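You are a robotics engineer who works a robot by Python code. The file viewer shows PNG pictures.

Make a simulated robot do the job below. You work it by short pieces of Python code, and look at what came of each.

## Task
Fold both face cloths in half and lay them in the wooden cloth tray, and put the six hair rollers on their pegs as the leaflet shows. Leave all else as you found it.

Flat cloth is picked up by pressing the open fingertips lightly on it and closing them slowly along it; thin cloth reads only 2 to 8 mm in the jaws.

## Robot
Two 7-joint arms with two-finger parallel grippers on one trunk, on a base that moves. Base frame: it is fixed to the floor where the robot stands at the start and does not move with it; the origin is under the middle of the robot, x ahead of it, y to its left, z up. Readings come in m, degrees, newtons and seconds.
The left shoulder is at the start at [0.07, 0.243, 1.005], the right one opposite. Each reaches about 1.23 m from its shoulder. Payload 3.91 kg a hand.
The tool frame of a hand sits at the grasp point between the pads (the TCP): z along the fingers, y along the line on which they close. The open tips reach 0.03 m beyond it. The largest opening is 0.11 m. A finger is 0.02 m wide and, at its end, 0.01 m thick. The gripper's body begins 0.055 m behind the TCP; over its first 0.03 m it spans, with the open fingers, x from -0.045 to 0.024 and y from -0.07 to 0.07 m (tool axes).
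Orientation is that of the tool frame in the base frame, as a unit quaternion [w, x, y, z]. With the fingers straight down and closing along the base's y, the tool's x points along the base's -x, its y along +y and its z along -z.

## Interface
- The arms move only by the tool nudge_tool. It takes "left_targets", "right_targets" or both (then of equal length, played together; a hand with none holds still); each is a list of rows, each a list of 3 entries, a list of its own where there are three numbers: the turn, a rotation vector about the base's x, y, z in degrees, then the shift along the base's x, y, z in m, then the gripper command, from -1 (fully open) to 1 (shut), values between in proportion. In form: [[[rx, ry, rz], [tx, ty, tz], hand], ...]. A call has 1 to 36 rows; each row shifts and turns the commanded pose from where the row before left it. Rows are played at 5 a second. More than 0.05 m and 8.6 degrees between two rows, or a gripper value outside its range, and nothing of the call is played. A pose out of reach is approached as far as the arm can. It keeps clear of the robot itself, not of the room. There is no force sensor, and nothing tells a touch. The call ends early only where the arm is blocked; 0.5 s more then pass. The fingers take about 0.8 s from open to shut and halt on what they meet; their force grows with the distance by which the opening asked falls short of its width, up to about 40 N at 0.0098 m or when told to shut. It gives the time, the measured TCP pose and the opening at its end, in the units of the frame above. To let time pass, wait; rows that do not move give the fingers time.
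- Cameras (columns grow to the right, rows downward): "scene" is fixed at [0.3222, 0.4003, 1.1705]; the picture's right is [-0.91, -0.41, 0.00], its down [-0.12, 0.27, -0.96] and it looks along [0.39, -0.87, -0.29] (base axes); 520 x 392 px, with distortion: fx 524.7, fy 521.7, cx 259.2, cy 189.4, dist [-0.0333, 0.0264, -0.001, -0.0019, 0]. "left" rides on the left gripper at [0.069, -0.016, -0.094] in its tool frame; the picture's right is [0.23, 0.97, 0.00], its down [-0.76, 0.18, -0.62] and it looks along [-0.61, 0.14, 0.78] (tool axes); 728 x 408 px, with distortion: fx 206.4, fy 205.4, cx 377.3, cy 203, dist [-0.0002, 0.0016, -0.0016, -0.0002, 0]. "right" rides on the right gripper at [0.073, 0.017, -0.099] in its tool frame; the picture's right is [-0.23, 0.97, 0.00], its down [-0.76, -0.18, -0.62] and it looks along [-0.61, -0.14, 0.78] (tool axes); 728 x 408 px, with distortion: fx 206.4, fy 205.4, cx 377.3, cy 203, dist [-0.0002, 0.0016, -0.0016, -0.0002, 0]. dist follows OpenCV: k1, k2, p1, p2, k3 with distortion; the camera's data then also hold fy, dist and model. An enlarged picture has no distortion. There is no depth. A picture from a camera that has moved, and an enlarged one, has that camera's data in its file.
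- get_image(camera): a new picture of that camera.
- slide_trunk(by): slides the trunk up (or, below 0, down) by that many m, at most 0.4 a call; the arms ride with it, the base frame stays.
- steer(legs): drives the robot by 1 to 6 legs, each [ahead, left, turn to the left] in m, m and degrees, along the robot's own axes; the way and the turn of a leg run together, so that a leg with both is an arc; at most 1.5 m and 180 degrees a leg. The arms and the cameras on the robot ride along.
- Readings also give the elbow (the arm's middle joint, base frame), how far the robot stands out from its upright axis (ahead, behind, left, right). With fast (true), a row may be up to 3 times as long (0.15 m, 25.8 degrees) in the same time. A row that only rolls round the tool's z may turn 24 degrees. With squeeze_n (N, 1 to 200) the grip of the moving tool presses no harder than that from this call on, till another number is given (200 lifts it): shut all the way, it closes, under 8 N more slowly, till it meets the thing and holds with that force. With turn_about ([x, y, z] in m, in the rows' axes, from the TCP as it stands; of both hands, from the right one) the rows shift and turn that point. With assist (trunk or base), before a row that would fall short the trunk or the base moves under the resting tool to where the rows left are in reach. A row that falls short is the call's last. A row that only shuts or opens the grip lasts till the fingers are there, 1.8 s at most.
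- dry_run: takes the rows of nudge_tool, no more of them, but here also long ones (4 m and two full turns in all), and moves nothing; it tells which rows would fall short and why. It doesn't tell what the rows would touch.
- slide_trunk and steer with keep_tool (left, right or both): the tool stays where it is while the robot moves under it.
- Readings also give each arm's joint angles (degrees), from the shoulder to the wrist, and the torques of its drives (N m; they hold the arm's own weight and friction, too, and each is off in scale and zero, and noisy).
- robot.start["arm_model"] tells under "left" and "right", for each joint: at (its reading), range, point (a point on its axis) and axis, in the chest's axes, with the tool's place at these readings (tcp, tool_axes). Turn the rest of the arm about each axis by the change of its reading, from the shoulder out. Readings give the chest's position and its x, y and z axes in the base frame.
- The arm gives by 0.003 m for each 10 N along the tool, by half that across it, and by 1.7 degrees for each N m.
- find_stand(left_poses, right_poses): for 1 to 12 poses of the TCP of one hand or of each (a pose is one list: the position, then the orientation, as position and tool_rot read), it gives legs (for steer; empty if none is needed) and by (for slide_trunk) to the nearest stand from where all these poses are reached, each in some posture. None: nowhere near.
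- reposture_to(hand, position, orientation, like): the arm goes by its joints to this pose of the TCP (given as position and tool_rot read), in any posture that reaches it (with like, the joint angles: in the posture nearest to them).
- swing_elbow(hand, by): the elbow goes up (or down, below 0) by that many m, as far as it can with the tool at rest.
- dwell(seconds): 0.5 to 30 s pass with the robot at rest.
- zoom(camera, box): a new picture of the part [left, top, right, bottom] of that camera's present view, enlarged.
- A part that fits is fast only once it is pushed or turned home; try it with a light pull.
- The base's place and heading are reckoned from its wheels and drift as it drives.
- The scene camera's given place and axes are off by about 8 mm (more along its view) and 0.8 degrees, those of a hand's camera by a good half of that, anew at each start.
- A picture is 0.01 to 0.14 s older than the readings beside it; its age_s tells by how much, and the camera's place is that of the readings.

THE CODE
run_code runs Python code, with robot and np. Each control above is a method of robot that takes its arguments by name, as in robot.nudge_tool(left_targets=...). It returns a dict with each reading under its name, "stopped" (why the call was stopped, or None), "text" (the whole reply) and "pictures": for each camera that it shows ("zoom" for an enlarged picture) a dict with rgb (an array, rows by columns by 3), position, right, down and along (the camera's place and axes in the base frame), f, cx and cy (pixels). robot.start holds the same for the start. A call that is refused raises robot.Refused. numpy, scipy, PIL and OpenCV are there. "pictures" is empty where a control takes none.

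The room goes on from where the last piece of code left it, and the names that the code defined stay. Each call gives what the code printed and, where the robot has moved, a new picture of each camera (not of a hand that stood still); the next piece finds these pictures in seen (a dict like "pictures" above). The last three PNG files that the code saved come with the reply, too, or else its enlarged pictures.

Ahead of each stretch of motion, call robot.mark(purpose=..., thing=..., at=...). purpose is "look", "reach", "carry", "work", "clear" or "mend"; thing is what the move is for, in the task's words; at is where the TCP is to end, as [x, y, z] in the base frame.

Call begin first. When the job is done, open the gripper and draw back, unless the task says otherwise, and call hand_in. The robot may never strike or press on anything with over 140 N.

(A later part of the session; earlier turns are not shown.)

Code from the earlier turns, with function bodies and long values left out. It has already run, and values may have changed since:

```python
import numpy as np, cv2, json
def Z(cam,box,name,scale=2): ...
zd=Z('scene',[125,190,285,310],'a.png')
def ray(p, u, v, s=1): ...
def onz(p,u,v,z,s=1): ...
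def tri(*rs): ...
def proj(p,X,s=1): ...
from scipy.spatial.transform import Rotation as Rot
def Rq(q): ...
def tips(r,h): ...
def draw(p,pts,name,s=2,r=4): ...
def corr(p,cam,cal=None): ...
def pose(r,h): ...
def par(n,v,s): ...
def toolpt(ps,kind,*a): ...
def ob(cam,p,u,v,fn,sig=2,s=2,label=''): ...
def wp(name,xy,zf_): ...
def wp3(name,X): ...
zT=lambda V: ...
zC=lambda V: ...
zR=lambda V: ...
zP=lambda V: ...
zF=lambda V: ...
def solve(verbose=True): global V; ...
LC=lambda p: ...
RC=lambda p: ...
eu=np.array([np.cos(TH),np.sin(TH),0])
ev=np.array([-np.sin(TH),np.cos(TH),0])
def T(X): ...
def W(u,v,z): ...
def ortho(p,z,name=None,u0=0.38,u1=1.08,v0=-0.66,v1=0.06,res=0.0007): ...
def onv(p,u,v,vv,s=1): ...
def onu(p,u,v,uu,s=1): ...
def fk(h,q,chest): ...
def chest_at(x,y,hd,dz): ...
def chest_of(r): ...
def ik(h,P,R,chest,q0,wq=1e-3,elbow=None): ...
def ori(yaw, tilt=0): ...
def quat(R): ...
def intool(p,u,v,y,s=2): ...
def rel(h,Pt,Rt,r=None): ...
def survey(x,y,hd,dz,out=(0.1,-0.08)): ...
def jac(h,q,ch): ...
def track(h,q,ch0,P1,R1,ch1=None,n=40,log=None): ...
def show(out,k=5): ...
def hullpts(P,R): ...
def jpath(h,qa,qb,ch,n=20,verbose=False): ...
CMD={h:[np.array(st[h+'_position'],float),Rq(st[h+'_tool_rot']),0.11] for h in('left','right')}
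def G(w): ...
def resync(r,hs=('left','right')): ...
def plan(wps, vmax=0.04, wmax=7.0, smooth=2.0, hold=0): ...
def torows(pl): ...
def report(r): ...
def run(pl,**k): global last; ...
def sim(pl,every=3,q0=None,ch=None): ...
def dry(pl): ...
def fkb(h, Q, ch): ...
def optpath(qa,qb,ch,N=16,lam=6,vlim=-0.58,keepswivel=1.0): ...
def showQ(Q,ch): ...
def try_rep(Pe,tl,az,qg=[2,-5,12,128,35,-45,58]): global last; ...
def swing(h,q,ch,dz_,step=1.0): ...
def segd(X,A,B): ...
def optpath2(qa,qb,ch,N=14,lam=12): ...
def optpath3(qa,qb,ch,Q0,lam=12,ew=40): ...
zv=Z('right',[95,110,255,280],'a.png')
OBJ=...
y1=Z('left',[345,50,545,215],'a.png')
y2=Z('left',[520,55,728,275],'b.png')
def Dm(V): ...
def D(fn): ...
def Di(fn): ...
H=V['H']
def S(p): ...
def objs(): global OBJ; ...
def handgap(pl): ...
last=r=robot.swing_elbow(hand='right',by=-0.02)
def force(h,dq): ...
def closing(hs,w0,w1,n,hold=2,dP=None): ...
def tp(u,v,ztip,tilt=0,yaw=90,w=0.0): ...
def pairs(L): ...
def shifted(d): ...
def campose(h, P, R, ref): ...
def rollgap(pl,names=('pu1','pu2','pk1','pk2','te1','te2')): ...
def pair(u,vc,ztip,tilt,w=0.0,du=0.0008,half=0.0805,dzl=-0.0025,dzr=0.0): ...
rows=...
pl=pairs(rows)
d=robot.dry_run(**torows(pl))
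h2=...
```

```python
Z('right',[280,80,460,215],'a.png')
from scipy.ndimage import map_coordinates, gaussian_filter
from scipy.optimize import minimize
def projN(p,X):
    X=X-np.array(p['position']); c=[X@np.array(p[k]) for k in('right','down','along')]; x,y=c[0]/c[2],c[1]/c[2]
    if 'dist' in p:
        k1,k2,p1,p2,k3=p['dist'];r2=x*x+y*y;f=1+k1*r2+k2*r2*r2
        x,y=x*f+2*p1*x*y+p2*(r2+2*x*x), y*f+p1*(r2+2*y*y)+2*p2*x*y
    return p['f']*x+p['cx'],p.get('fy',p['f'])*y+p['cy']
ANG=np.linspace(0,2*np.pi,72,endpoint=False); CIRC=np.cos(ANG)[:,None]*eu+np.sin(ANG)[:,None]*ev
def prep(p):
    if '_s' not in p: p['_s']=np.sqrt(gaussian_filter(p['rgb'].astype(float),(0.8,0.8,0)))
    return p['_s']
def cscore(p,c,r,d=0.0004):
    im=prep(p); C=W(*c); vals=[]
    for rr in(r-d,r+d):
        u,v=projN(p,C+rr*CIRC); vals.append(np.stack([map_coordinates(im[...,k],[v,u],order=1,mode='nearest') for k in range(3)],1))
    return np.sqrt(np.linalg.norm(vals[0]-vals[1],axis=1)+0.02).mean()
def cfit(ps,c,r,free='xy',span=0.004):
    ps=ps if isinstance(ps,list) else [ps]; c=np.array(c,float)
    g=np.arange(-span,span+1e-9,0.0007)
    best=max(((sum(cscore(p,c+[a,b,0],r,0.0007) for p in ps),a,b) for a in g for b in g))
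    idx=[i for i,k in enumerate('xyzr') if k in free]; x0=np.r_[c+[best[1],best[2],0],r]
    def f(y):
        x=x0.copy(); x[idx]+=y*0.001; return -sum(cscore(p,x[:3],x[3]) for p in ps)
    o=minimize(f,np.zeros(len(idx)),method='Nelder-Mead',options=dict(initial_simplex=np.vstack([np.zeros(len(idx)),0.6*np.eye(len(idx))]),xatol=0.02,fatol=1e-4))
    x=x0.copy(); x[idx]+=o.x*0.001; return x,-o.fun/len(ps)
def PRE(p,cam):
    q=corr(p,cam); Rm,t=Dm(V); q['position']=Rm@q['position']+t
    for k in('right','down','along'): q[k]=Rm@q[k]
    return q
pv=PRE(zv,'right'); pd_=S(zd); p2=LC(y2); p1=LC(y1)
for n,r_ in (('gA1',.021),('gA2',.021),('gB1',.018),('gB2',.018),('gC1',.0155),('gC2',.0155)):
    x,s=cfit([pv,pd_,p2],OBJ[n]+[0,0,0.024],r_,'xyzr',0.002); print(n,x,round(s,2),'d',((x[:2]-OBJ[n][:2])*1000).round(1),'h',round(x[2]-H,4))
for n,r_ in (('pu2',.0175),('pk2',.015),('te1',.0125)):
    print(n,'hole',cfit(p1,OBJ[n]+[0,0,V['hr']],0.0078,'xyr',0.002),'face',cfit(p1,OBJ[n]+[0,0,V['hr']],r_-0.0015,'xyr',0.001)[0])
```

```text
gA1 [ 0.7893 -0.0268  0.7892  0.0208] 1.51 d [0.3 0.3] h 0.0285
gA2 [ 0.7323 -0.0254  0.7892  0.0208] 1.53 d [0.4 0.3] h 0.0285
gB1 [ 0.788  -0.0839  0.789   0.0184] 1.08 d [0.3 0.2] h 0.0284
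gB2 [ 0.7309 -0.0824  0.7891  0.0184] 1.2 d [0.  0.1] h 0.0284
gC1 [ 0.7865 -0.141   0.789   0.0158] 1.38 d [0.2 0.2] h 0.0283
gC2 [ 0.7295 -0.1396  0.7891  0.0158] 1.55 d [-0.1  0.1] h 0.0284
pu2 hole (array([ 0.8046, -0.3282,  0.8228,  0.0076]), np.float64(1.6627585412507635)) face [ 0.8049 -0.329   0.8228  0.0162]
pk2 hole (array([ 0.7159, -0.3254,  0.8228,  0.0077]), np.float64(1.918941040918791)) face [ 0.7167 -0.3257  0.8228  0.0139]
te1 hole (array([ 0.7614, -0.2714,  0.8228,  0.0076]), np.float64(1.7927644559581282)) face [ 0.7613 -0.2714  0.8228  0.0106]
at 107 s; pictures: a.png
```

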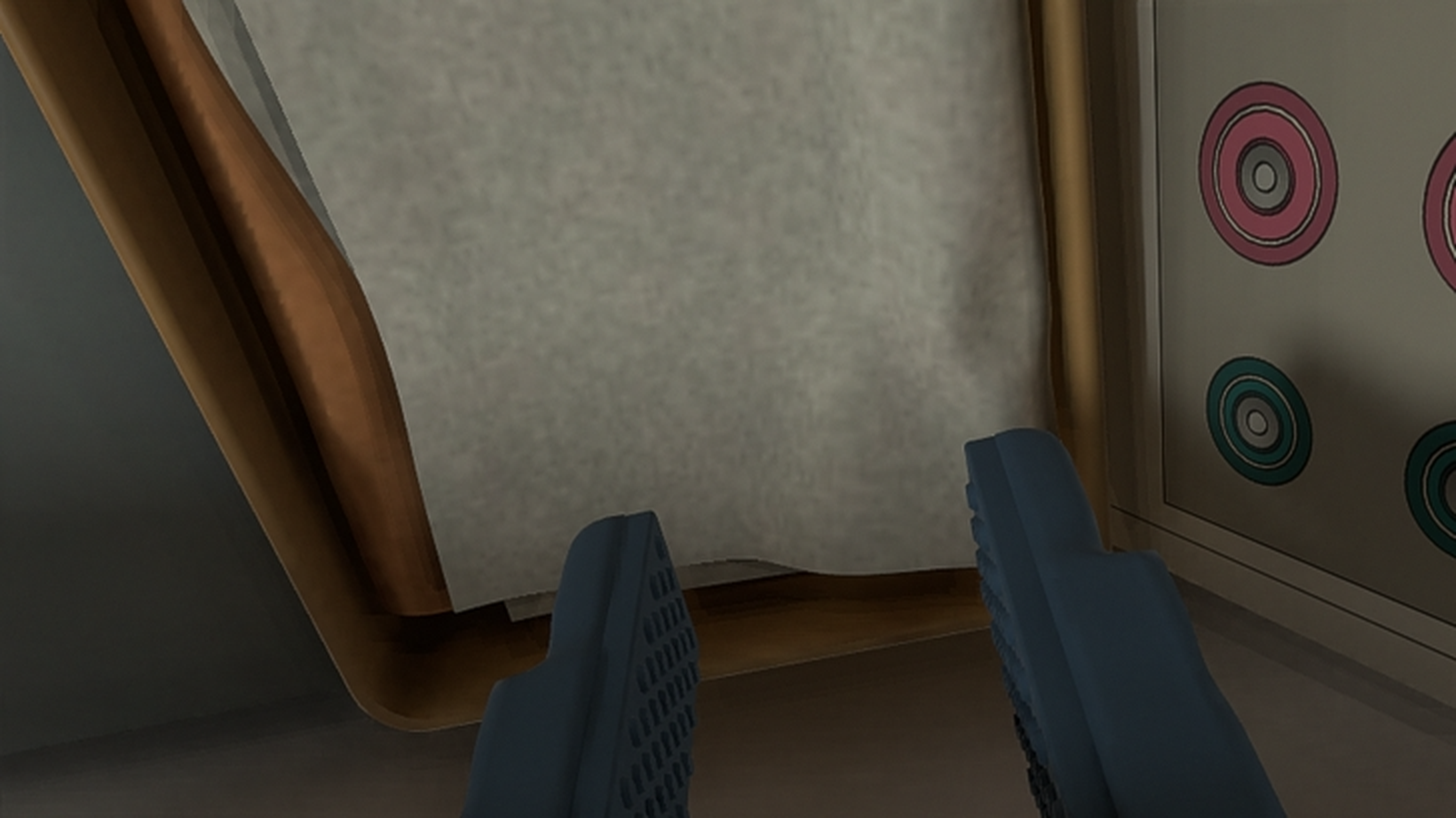

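```python
HB=0.0284; ZTOP=H+V['hr']; ZG=ZTOP-0.022
PEG={n:OBJ['g'+n][:2]+[0.0002,0.0002] for n in('A1','A2','B1','B2','C1','C2')}
RAD={'pu':0.0175,'pk':0.015,'te':0.0125}
def rp(uv,ztip,yaw=135,tilt=0,w=0.056): return tp(uv[0],uv[1],ztip,tilt,yaw,w)
t=OBJ['pu2']
pl=plan({'left':[rp((0.803,-0.345),0.872,125),rp(t,0.842)],'right':[tp(.68,-.55,.895,13,w=0.034),tp(.60,-.52,.905,18,w=0.034)]},vmax=[0.03,0.025],wmax=7,smooth=2)
sim(pl,3); d=robot.dry_run(**torows(pl)); print(d['text'],min(handgap(pl)),rollgap(pl))
if d['text'].startswith('every'):
    robot.mark(purpose='reach',thing='purple hair roller',at=pl['left'][-1][0].tolist())
    r=run(pl)
def lookroller(n,name='a.png'):
    c=OBJ[n]+[0,0,V['hr']]; p0=LC(robot.get_image(camera='left')['pictures']['left']); u,v=proj(p0,W(*c))
    box=[int(max(0,u-70)),int(max(0,v-45)),int(min(728,u+70)),int(min(408,v+45))]
    p=LC(Z('left',box,name)); x,s=cfit(p,c,0.0076,'xy',0.005)
    draw(p,[W(*x[:3])+0.0076*k for k in CIRC[::9]],name,r=2)
    print(n,'hole at',x[:2],'score %.2f'%s,'vs map',((x[:2]-c[:2])*1000).round(1)); return x[:2]
x=lookroller('pu2')
```

```text
left 11 rows
   2 [ 0.802 -0.389  0.896] [ 62.  12. -81.  63.  64. -81.  -2.] elbow [0.63 0.07 1.18] err 0.000
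   5 [ 0.803 -0.35   0.9  ] [ 61.  16. -78.  68.  62. -83.  17.] elbow [0.64 0.12 1.17] err 0.000
   8 [ 0.804 -0.333  0.88 ] [ 59.  17. -77.  69.  61. -82.  26.] elbow [0.63 0.13 1.16] err 0.000
   10 [ 0.804 -0.328  0.872] [ 58.  17. -77.  69.  61. -82.  28.] elbow [0.63 0.13 1.15] err 0.000
right 11 rows
   2 [ 0.752 -0.566  0.906] [ 36.  12. -19.  72.  22. -98.  81.] elbow [ 0.25 -0.48  1.01] err 0.000
   5 [ 0.68  -0.551  0.922] [ 26.  15. -16.  89.  23. -98.  83.] elbow [ 0.16 -0.48  0.97] err 0.000
   8 [ 0.613 -0.528  0.931] [ 18.  17. -14. 101.  24. -97.  85.] elbow [ 0.09 -0.47  0.94] err 0.000
   10 [ 0.591 -0.52   0.934] [ 15.  18. -13. 105.  24. -97.  86.] elbow [ 0.07 -0.47  0.94] err 0.000
every row is in reach 0.018 (0.022, 'left', 'pu2', 10)
t 110.1 stopped None
  left at [ 0.8033 -0.3301  0.8738] err mm [-1.  -2.   1.8] deg [-0.  -0.1 -0.3] open 0.0556 q [ 58.  18. -77.  70.  60. -82.  29.] elbow [0.63 0.14 1.16]
  right at [ 0.589  -0.5202  0.9356] err mm [-1.8 -0.2  2.1] deg [-0.2  0.2 -0. ] open 0.0339 q [ 15.  18. -13. 106.  24. -98.  86.] elbow [ 0.06 -0.46  0.94]
pu2 hole at [ 0.805  -0.3286] score 1.95 vs map [ 0.7 -0.5]
at 110 s; pictures: scene, right, left, a.png
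```

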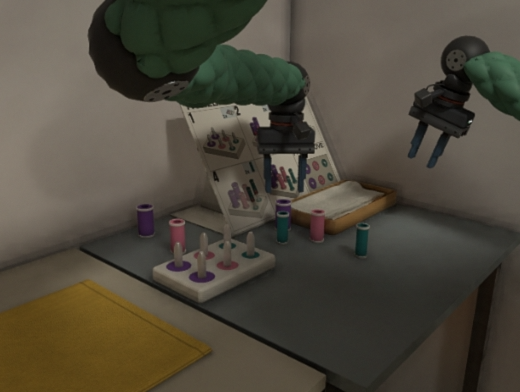

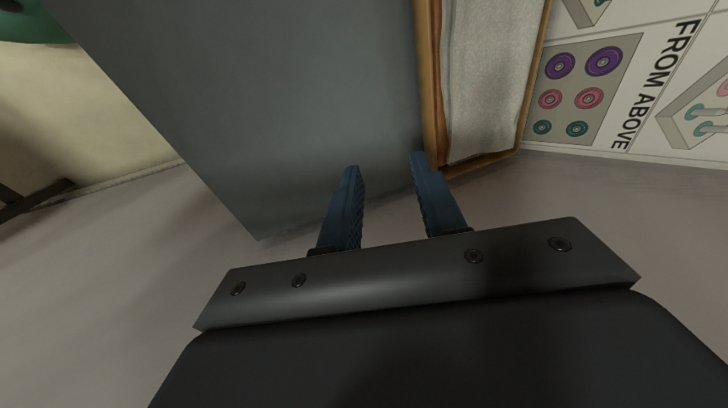

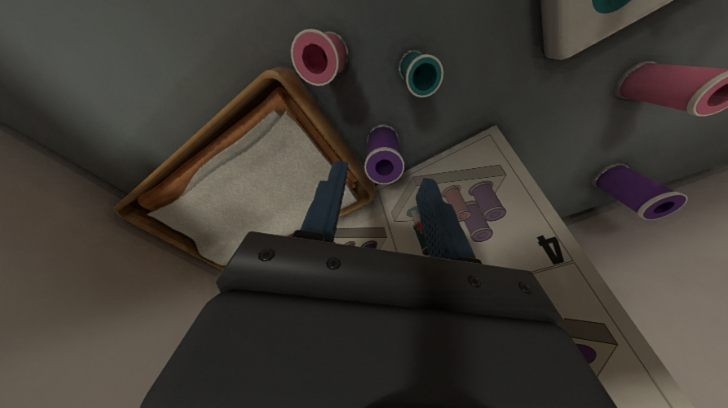

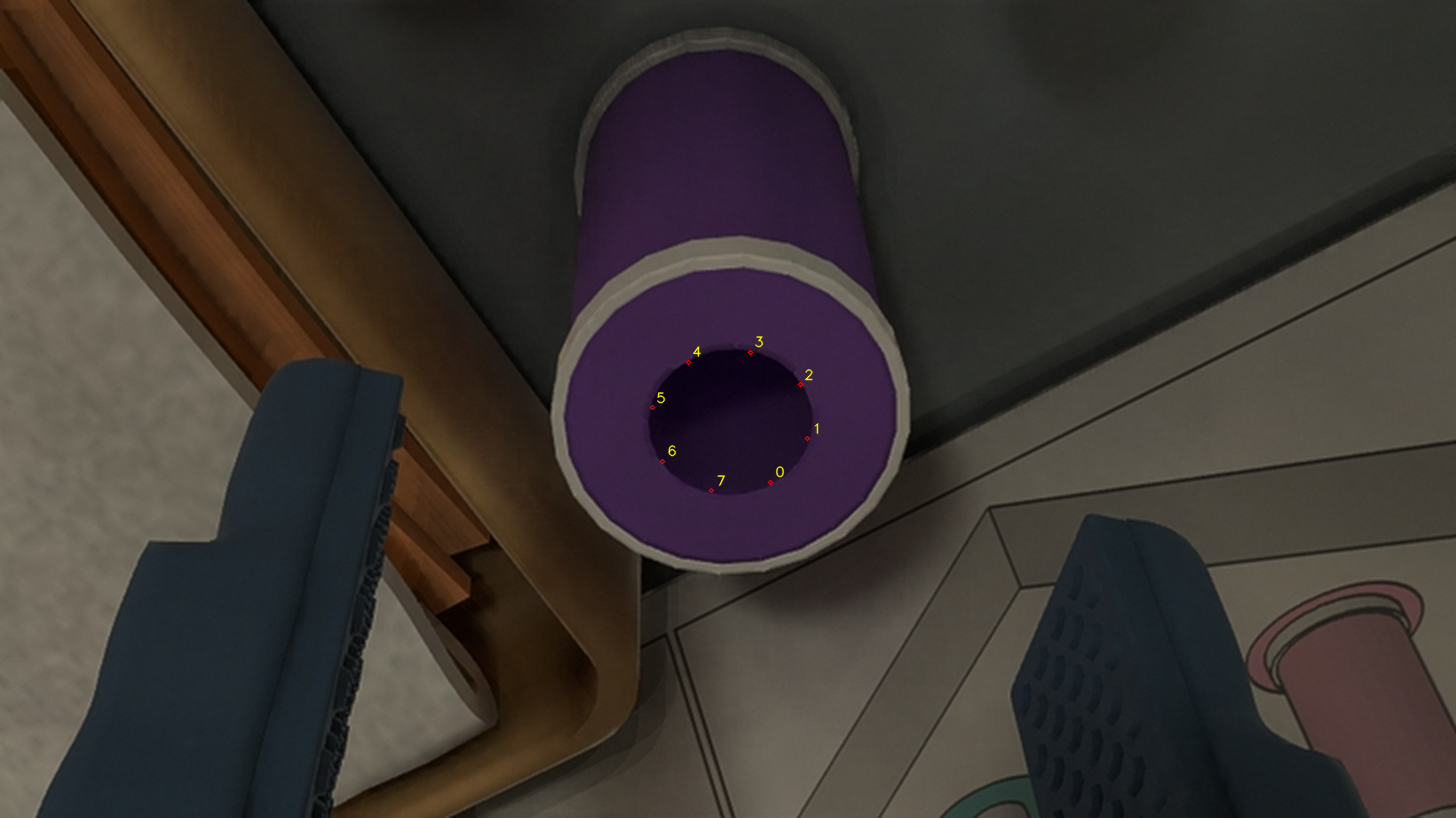

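```python
def err(h='left'): return np.array(last[h+'_position'])-CMD[h][0]
def comp(p,k=0.8): return (p[0]-k*err(),p[1],p[2])
def grasp(x,yaw,tilt,w,thing,zg=None):
    g=comp(rp(x,zg or ZG,yaw,tilt,w))
    robot.mark(purpose='reach',thing=thing,at=g[0].tolist())
    pl=plan({'left':[g]},vmax=0.012,smooth=1.5); pl['left']+=[(g[0],g[1],w),(g[0],g[1],0.0)]
    return run(pl,squeeze_n=15)
r=grasp(x,135,0,0.056,'purple hair roller')
def inhand(name='a.png',topz=None):
    # roller's top hole in the tool frame
    P,R,_=pose(last,'left'); c=T(P+0.03*R[:,2]); c[2]=topz or c[2]+0.022
    p=LC(Z('left',[310,110,470,240],name)); x,s=cfit(p,c,0.0076,'xy',0.005)
    draw(p,[W(*x[:3])+0.0076*k for k in CIRC[::9]],name,r=2)
    loc=R.T@(W(*x[:3])-P); print('hole',x[:3],'score %.2f'%s,'in tool mm',(loc*1000).round(1)); return loc
loc=inhand(topz=ZTOP)
```

```text
t 114.1 stopped None
  left at [ 0.8047 -0.327   0.8326] err mm [-1.1  0.1  3.2] deg [-0.2 -0.2 -0.2] open 0.0326 q [ 57.  17. -78.  67.  60. -78.  27.] elbow [0.62 0.13 1.14]
  right at [ 0.5891 -0.5202  0.9356] err mm [-1.6 -0.2  2.1] deg [-0.2  0.2 -0. ] open 0.0339 q [ 15.  18. -13. 106.  24. -98.  86.] elbow [ 0.06 -0.46  0.94]
hole [ 0.805  -0.328   0.8228] score 1.66 in tool mm [-0.9 -0.5  9.8]
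at 114 s; pictures: scene, left, a.png
```

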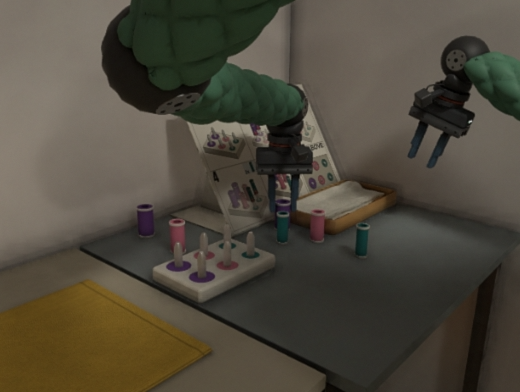

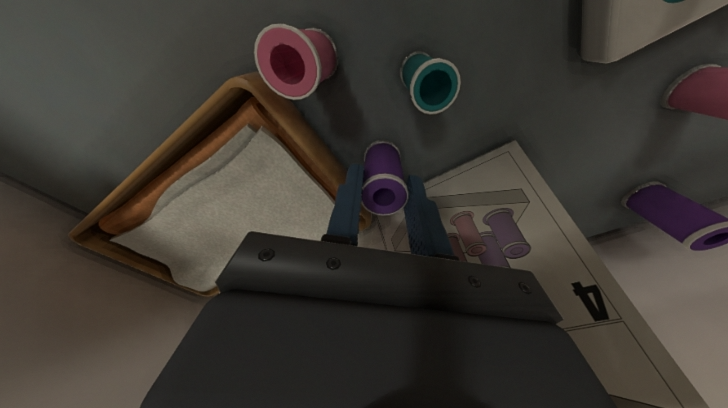

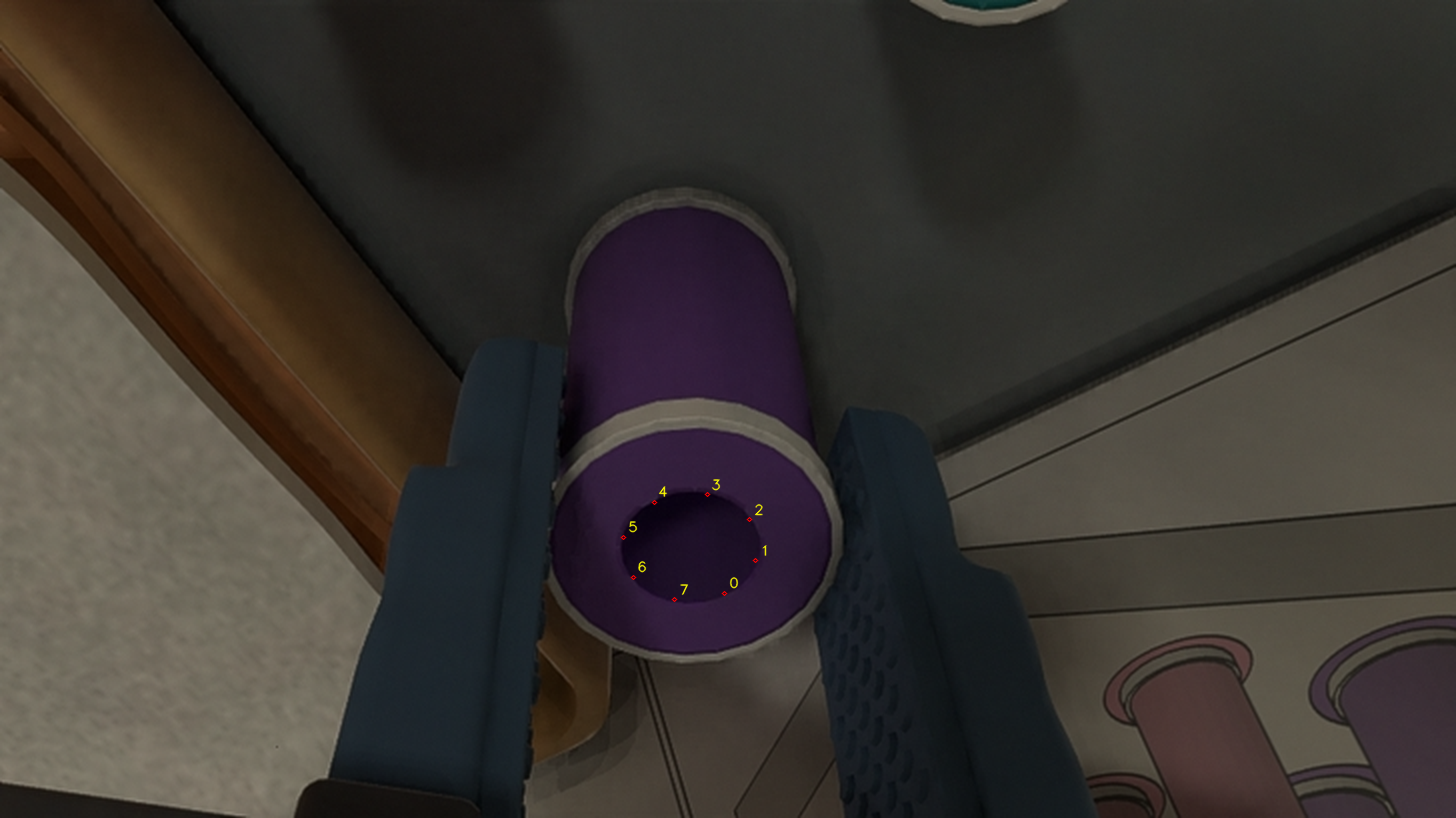

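```python
def sethold(loc):
    global BOT,LOC
    P,R,_=pose(last,'left'); LOC=loc; BOT=loc+R.T@np.array([0,0,-V['hr']])
def hp(uv,zb,R): return (W(uv[0],uv[1],zb)-R@BOT,R,0.0)
ZTIP=H+V['hpeg']
def carry(peg,R2,zc,thing,via=None):
    P,R,_=CMD['left']; b=T(P+R@BOT); g=PEG[peg]; dv=(g-b[:2])/np.linalg.norm(g-b[:2])
    Rm=Rot.from_rotvec(0.9*Rot.from_matrix(R2@R.T).as_rotvec()).as_matrix()@R
    L=[hp(b[:2],H+0.012,R),hp(b[:2]+dv*0.004,zc-0.012,R),hp(b[:2]+dv*0.02,zc,R)]+(via or [])+[hp(g-dv*0.012,zc,Rm),hp(g,zc-0.006,R2),hp(g,ZTIP+0.004,R2)]
    vm=[0.012,0.028,0.028]+[0.04]*len(via or [])+[0.04,0.015,0.012]
    pl=plan({'left':L},vmax=vm,wmax=7,smooth=1.6)
    d=robot.dry_run(**torows(pl)); print(d['text'],len(pl['left']))
    assert d['text'].startswith('every')
    robot.mark(purpose='carry',thing=thing,at=pl['left'][-1][0].tolist())
    return run(pl)
def lookpeg(peg,rr):
    P,R,_=pose(last,'left'); B=P+R@BOT; g=PEG[peg]
    print('bottom by readings',T(B),'to peg mm',((g-T(B)[:2])*1000).round(1),'gap',round((B[2]-ZTIP)*1000,1))
    s0_=S(robot.start['pictures']['scene']); u,v=proj(s0_,W(*g,ZTIP))
    p=S(Z('scene',[int(u-43),int(v-36),int(u+44),int(v+29)],'a.png'))
    draw(p,[B+rr*k for k in CIRC[::6]]+[W(*g,ZTIP)],'a.png',r=2)
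    pl_=LC(Z('left',[320,85,450,215],'b.png'))
    draw(pl_,[B+rr*k for k in CIRC[::6]]+[W(*g,H+HB)+(rr+0.0034)*k for k in CIRC[::6]],'b.png',r=2)
    x,s=cfit(pl_,[*g,H+HB],rr+0.0034,'xy',0.003); print('disc seen at',x[:2],'vs map',((x[:2]-g)*1000).round(1),'score %.2f'%s)
    return p,pl_
sethold(loc); print(BOT)
r=carry('A1',ori(135),0.852,'purple hair roller')
ps,pl_=lookpeg('A1',0.0175)
```

```text
[-0.0007 -0.0005  0.0719]
every row is in reach 15
t 118.3 stopped None
  left at [ 0.7909 -0.0271  0.9091] err mm [ 1.7 -1.1  1.1] deg [-0.1  0.   0.1] open 0.0326 q [ 53.  49. -74.  99.  64. -80.  27.] elbow [0.6  0.43 1.2 ]
  right at [ 0.5884 -0.5184  0.9353] err mm [-2.3  1.6  1.8] deg [-0.3  0.4  0. ] open 0.0339 q [ 15.  18. -13. 106.  24. -98.  86.] elbow [ 0.06 -0.46  0.94]
bottom by readings [ 0.7909 -0.0281  0.8372] to peg mm [-1.7  1.2] gap 5.1
disc seen at [ 0.7906 -0.0285] vs map [ 1.3 -1.6] score 1.55
at 118 s; pictures: scene, left, a.png, b.png
```

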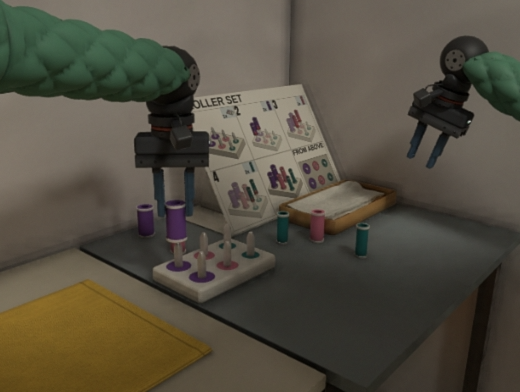

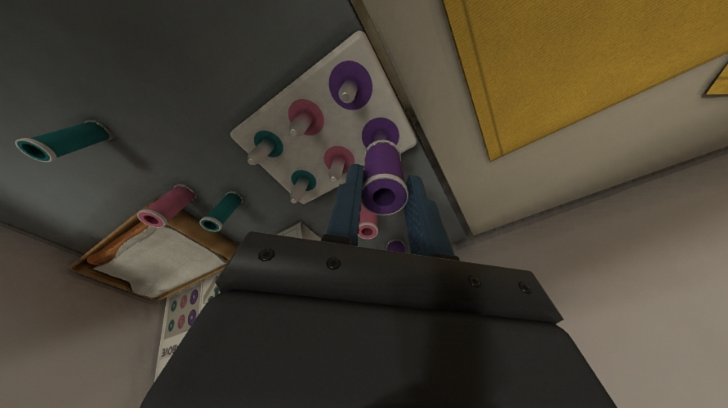

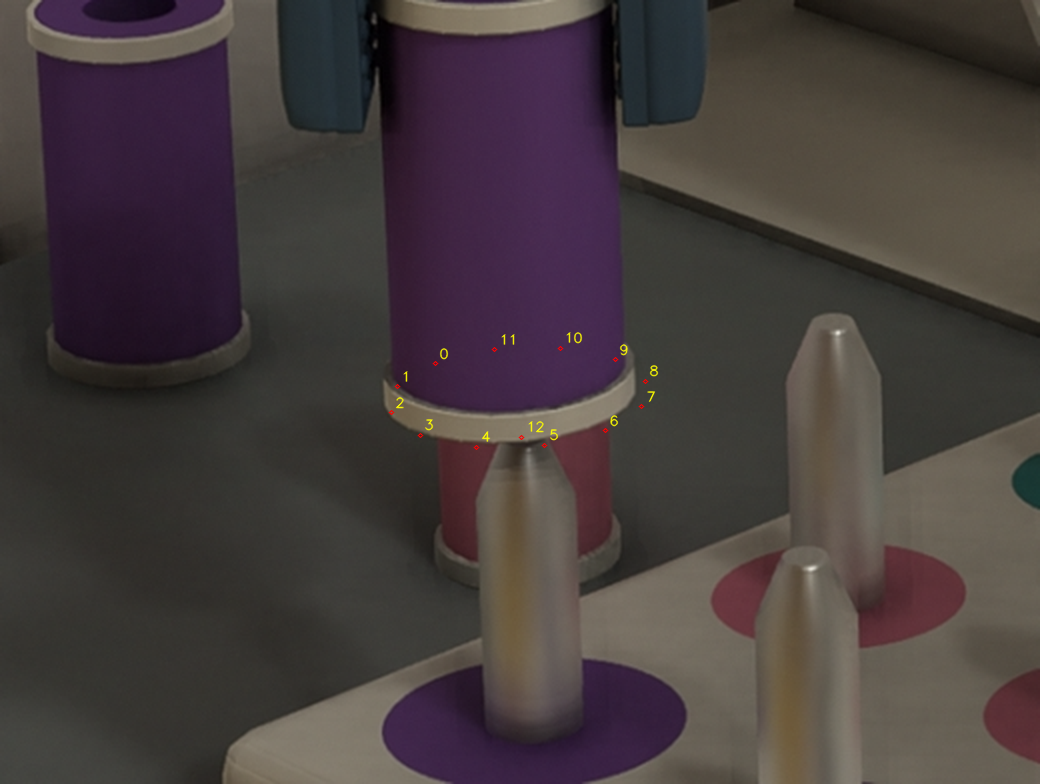

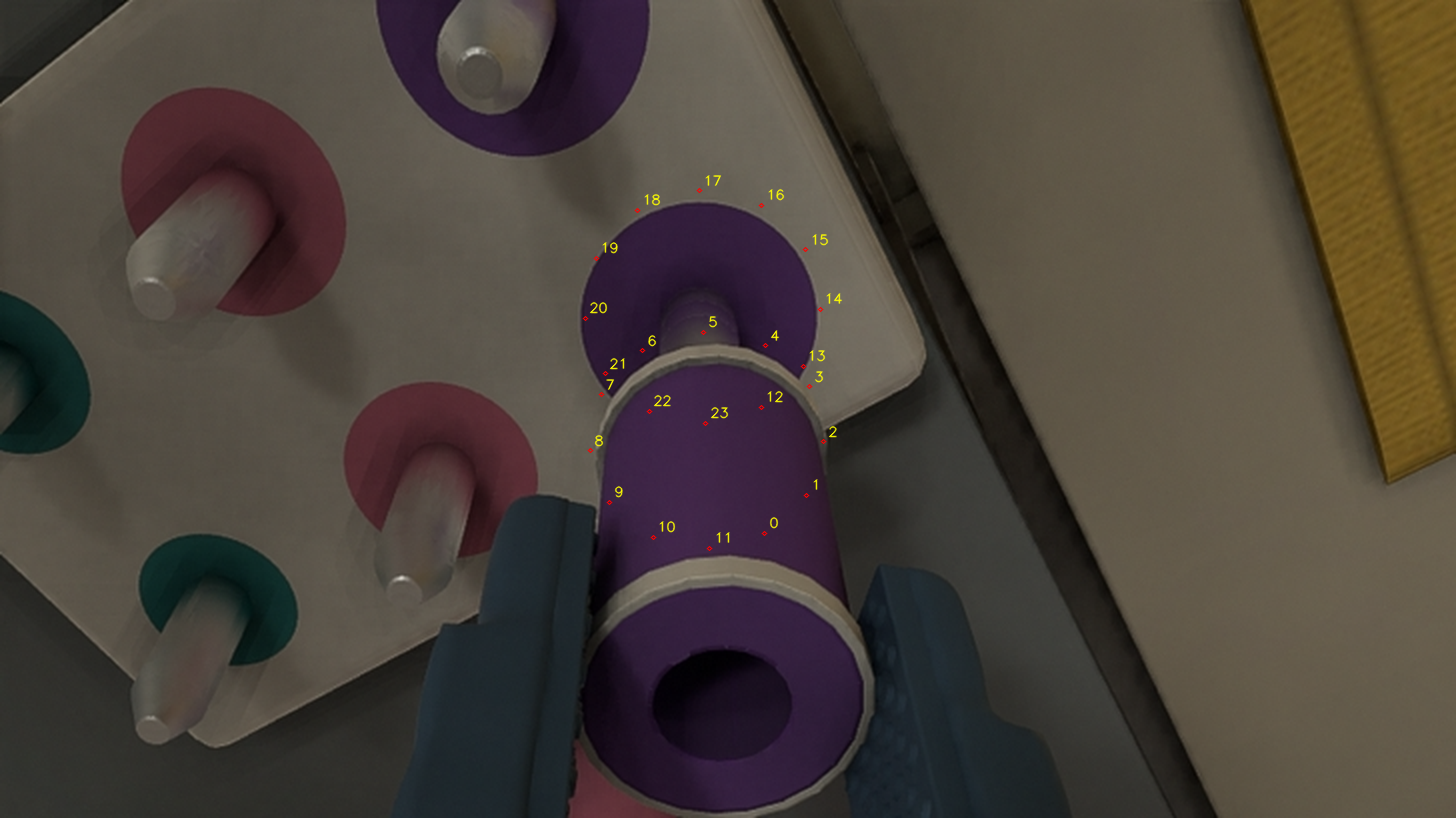

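```python
def insert(dxy,zb,thing,first=True):
    P,R,_=CMD['left']; Pm,Rm_,_=pose(last,'left'); zb0=(Pm+Rm_@BOT)[2]
    P1=P+W(dxy[0],dxy[1],0)
    L=[(P1+[0,0,-0.003],R,0.0),(P1+[0,0,zb-zb0],R,0.0)]
    pl=plan({'left':L},vmax=[0.004,0.008],smooth=1.2)
    robot.mark(purpose='carry',thing=thing,at=pl['left'][-1][0].tolist())
    tq=np.array(last['left_joint torques']); r=run(pl)
    Pm,Rm_,_=pose(r,'left'); print('bottom',T(Pm+Rm_@BOT),'above base mm',round(((Pm+Rm_@BOT)[2]-H-HB)*1000,1),'force',force('left',np.array(r['left_joint torques'])-tq).round(1))
    return r
def lookseat(peg):
    u,v=proj(S(robot.start['pictures']['scene']),W(*PEG[peg],H+0.06))
    return S(Z('scene',[int(u-43),int(v-33),int(u+44),int(v+32)],'a.png'))
r=insert((-0.0024,0.0),H+HB+0.005,'purple hair roller')
lookseat('A1'); Z('left',[320,105,450,235],'b.png');
```

```text
t 120.5 stopped None
  left at [ 0.7882 -0.0265  0.8668] err mm [ 1.4 -0.5  1.9] deg [-0.2  0.1  0.1] open 0.0327 q [ 50.  48. -75.  96.  62. -78.  26.] elbow [0.59 0.42 1.18]
  right at [ 0.5883 -0.5184  0.9354] err mm [-2.4  1.6  1.9] deg [-0.3  0.4  0. ] open 0.0339 q [ 15.  18. -13. 106.  24. -98.  86.] elbow [ 0.06 -0.46  0.94]
bottom [ 0.7882 -0.0277  0.7949] above base mm 5.8 force [-5.6  2.5  1.2]
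at 121 s; pictures: scene, left, a.png, b.png
```

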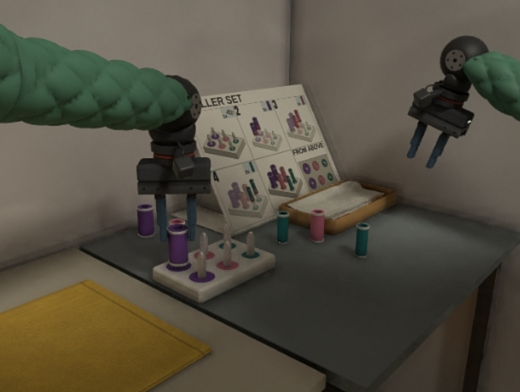

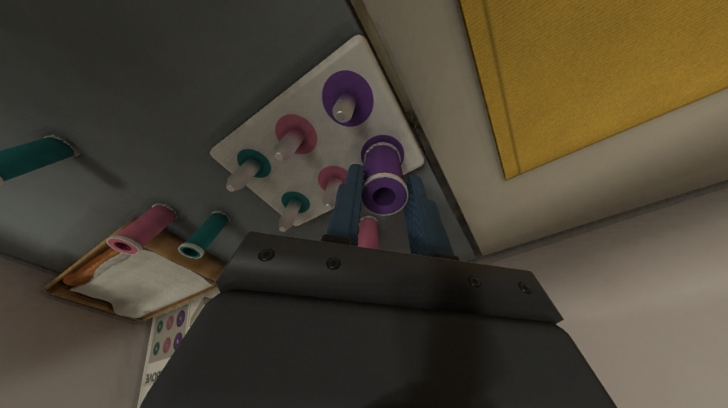

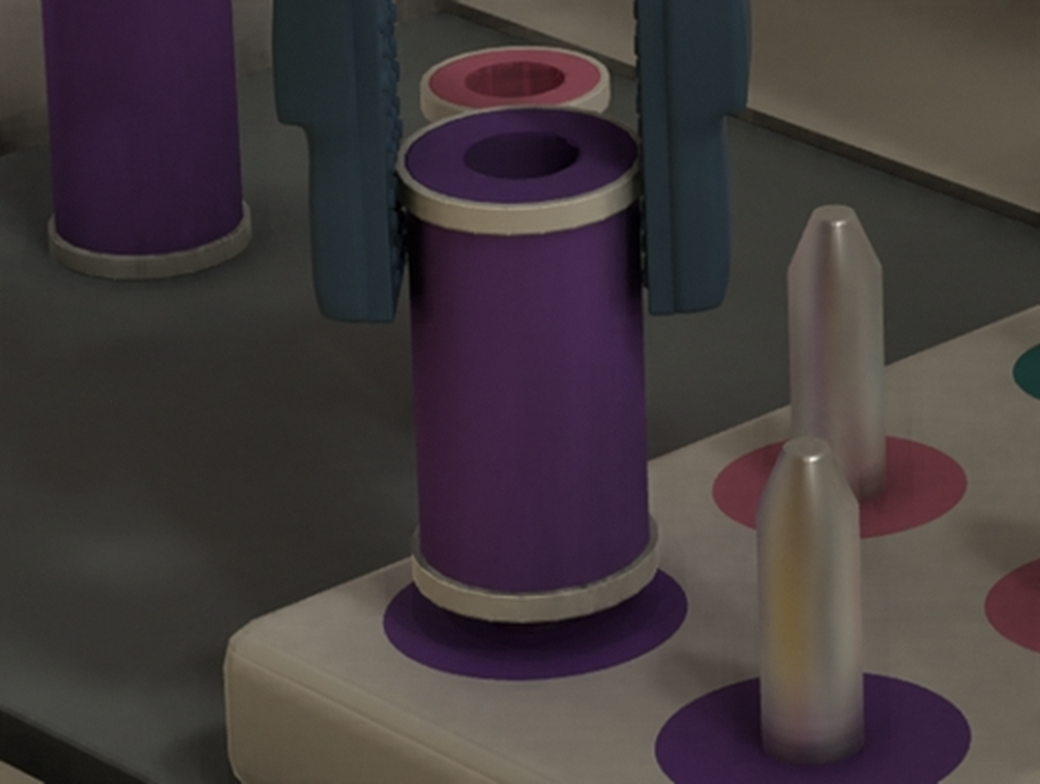

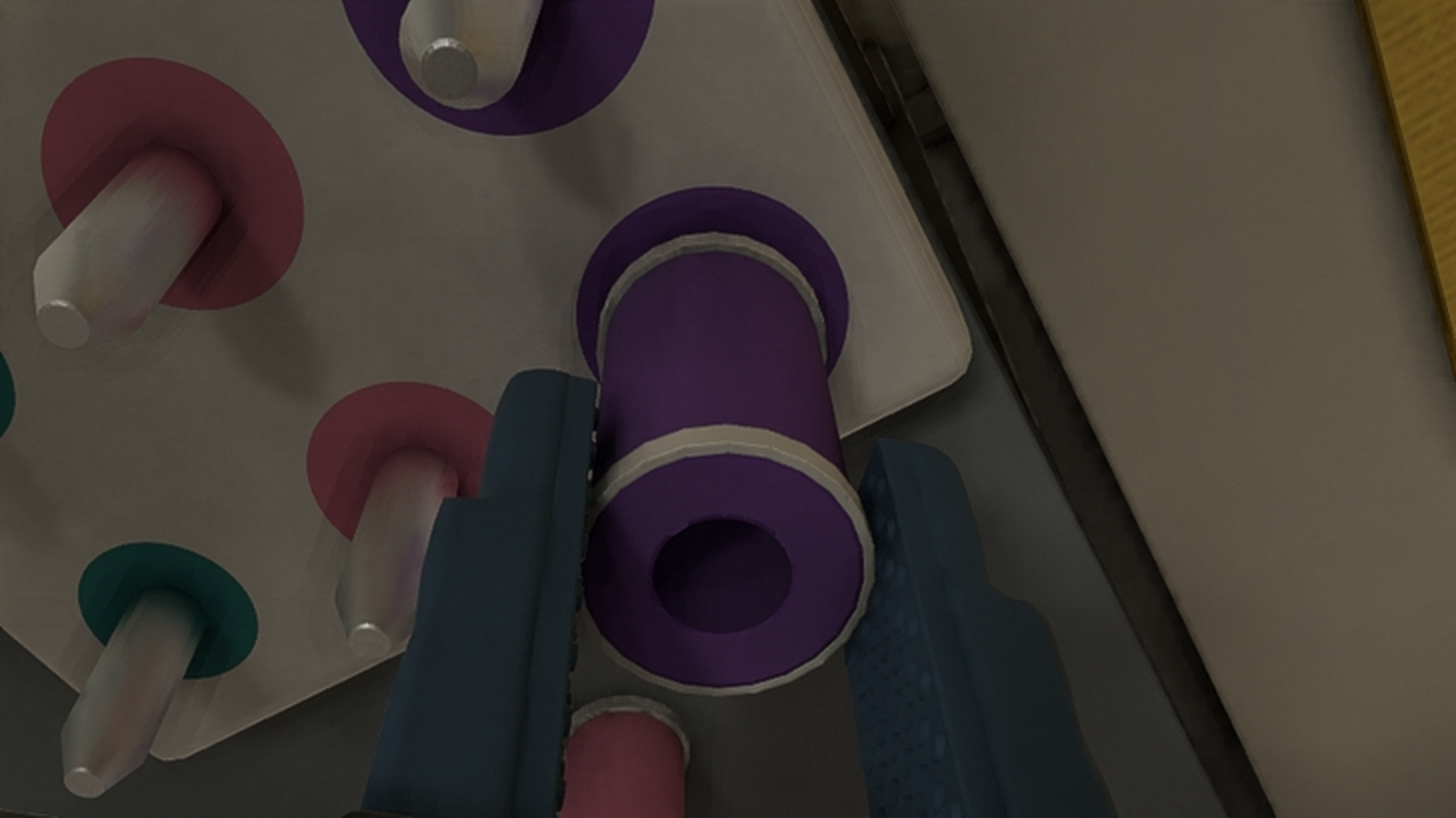

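```python
def seat(over=0.003,thing='hair roller'):
    P,R,_=CMD['left']; Pm,Rm_,_=pose(last,'left'); gap=(Pm+Rm_@BOT)[2]-H-HB
    pl=plan({'left':[(P-[0,0,gap+over],R,0.0)]},vmax=0.004,smooth=1.0)
    robot.mark(purpose='work',thing=thing,at=pl['left'][-1][0].tolist())
    tq=np.array(last['left_joint torques']); r=run(pl)
    Pm,Rm_,_=pose(r,'left'); print('above base mm',round(((Pm+Rm_@BOT)[2]-H-HB)*1000,1),'force',force('left',np.array(r['left_joint torques'])-tq).round(1))
    return r
r=seat(0.0035,'purple hair roller'); sa=lookseat('A1'); Z('left',[320,105,450,235],'b.png');
```

```text
t 121.8 stopped None
  left at [ 0.789  -0.0245  0.8615] err mm [2.2 1.6 5.9] deg [-0.2 -0.1  0.1] open 0.0324 q [ 50.  48. -76.  96.  62. -77.  26.] elbow [0.58 0.42 1.19]
  right at [ 0.5882 -0.5183  0.9354] err mm [-2.5  1.7  1.9] deg [-0.3  0.4  0. ] open 0.0339 q [ 15.  18. -13. 106.  24. -98.  86.] elbow [ 0.06 -0.46  0.94]
above base mm 0.5 force [ 1.8 -3.5 -8. ]
at 122 s; pictures: scene, left, a.png, b.png
```

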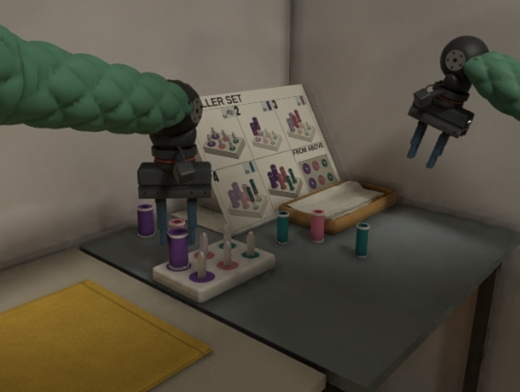

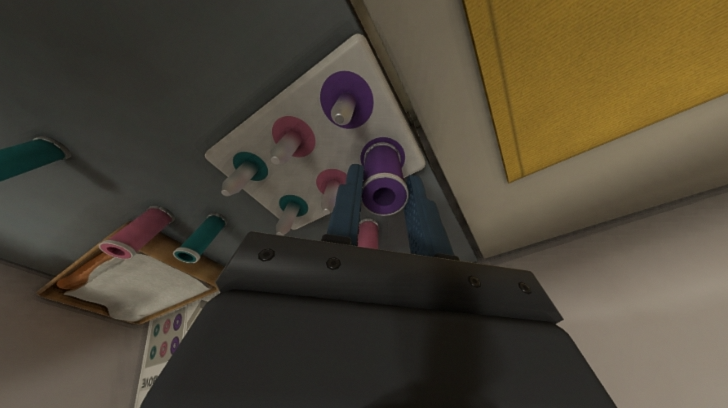

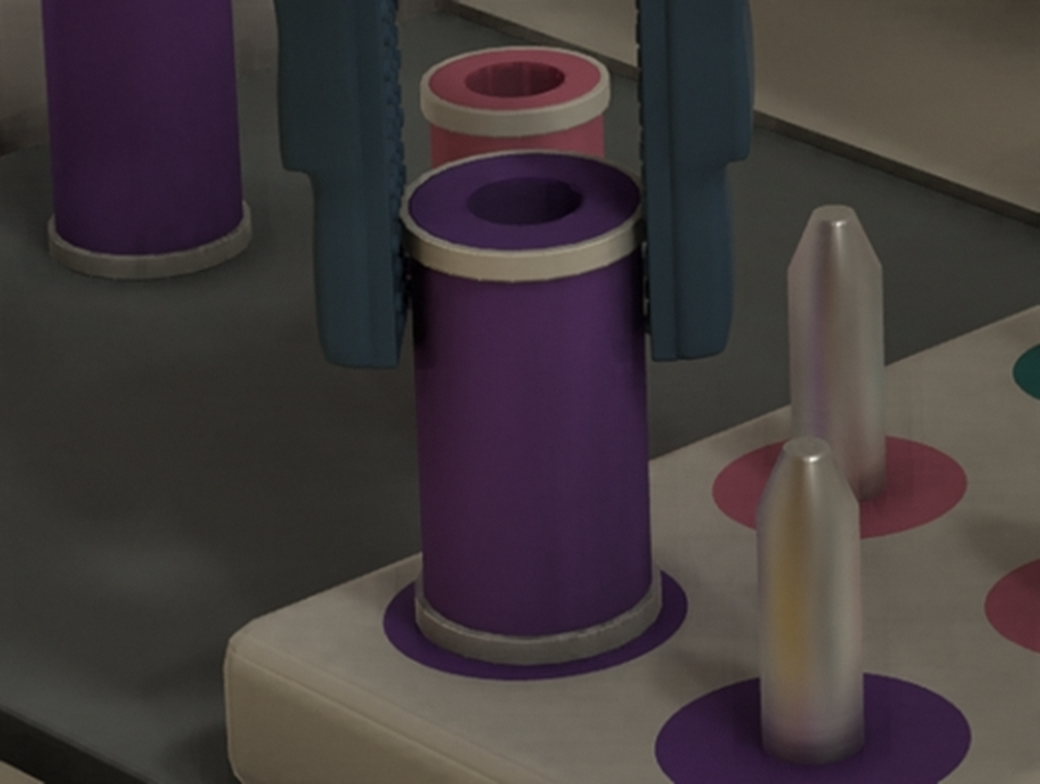

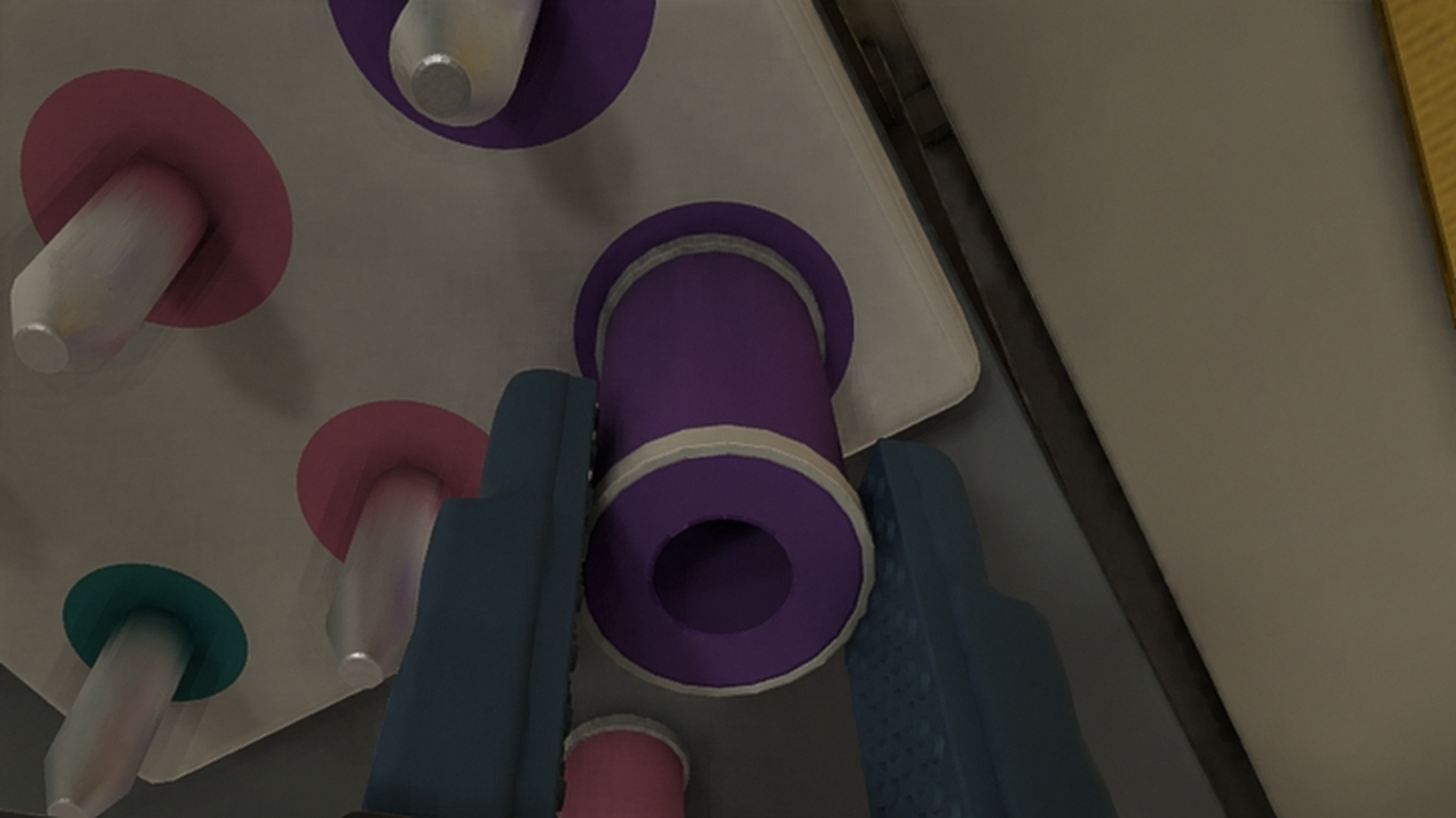

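```python
P,R,_=CMD['left']; Pseat=P.copy()
pl=plan({'left':[(P+[0,0,0.007],R,0.0)]},vmax=0.004,smooth=1.0)
robot.mark(purpose='work',thing='purple hair roller',at=pl['left'][-1][0].tolist())
tq=np.array(last['left_joint torques']); r=run(pl)
Pm,Rm_,_=pose(r,'left'); print('above base mm',round(((Pm+Rm_@BOT)[2]-H-HB)*1000,1),'force',force('left',np.array(r['left_joint torques'])-tq).round(1))
sb=lookseat('A1')
```

```text
t 122.9 stopped None
  left at [ 0.7849 -0.0263  0.8653] err mm [-1.8 -0.2  2.7] deg [ 0.1 -0.1  0.1] open 0.0324 q [ 50.  48. -76.  96.  62. -77.  26.] elbow [0.59 0.42 1.19]
  right at [ 0.5882 -0.5182  0.9357] err mm [-2.5  1.8  2.2] deg [-0.3  0.4  0. ] open 0.0339 q [ 15.  18. -13. 106.  24. -98.  86.] elbow [ 0.06 -0.46  0.94]
above base mm 4.3 force [-0.  -0.5  8.1]
at 123 s; pictures: scene, left, a.png
```

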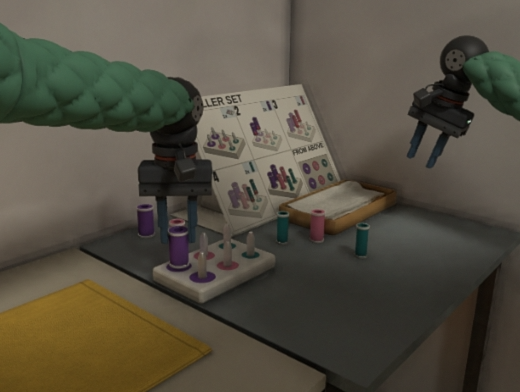

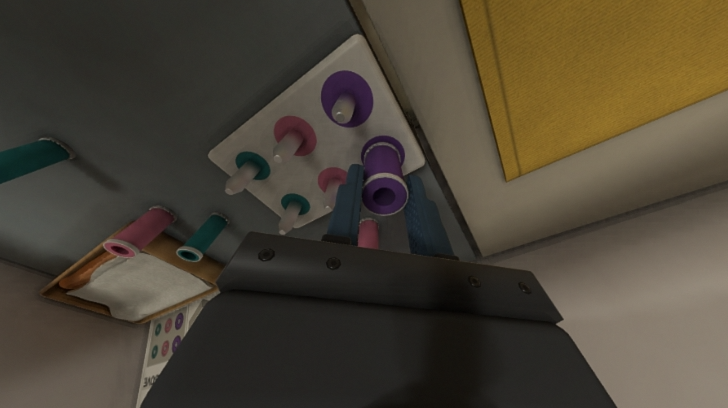

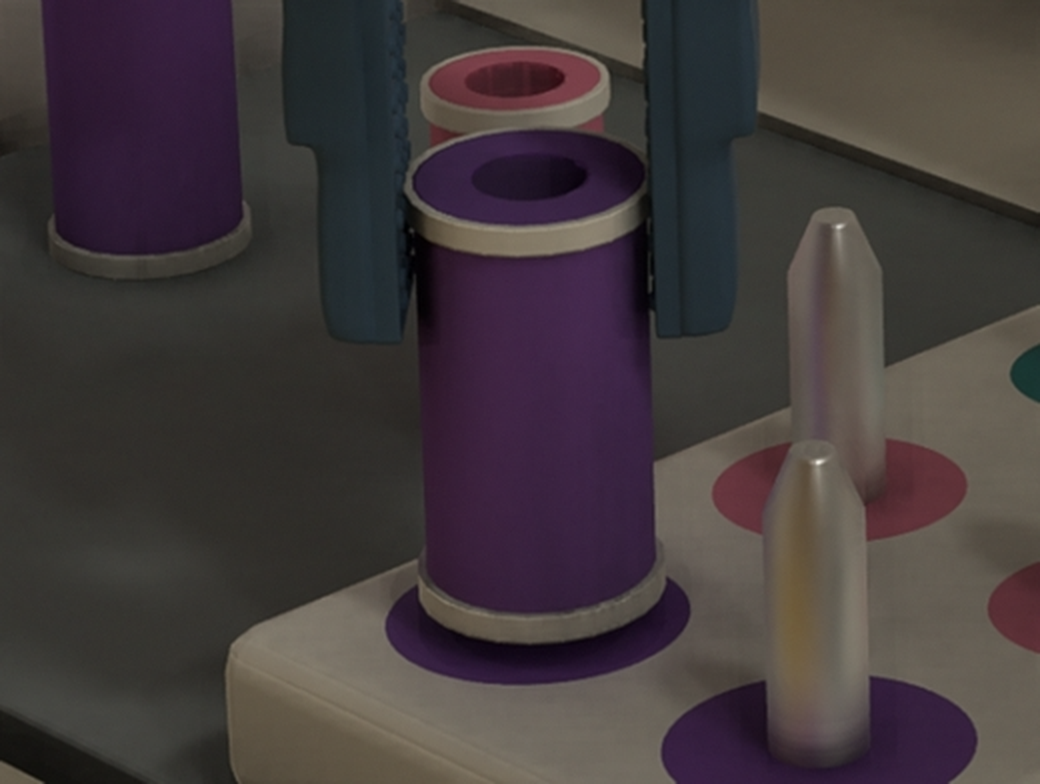

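```python
pl=plan({'left':[(Pseat+W(0.0003,0.0003,-0.006),R,0.0)]},vmax=0.004,smooth=1.0)
robot.mark(purpose='work',thing='purple hair roller',at=pl['left'][-1][0].tolist())
tq=np.array(last['left_joint torques']); r=run(pl,squeeze_n=35)
Pm,Rm_,_=pose(r,'left'); print('above base mm',round(((Pm+Rm_@BOT)[2]-H-HB)*1000,1),'force',force('left',np.array(r['left_joint torques'])-tq).round(1))
sc=lookseat('A1')
```

```text
t 124.1 stopped None
  left at [ 0.7873 -0.0268  0.8611] err mm [ 0.2 -1.  11.5] deg [0.3 0.3 0.2] open 0.0323 q [ 50.  47. -76.  95.  62. -77.  26.] elbow [0.59 0.42 1.18]
  right at [ 0.5889 -0.5187  0.9361] err mm [-1.8  1.3  2.6] deg [-0.3  0.3 -0.1] open 0.0339 q [ 15.  18. -13. 106.  24. -98.  86.] elbow [ 0.06 -0.46  0.94]
above base mm 0.1 force [  2.8  -1.1 -17.1]
at 124 s; pictures: scene, left, a.png
```

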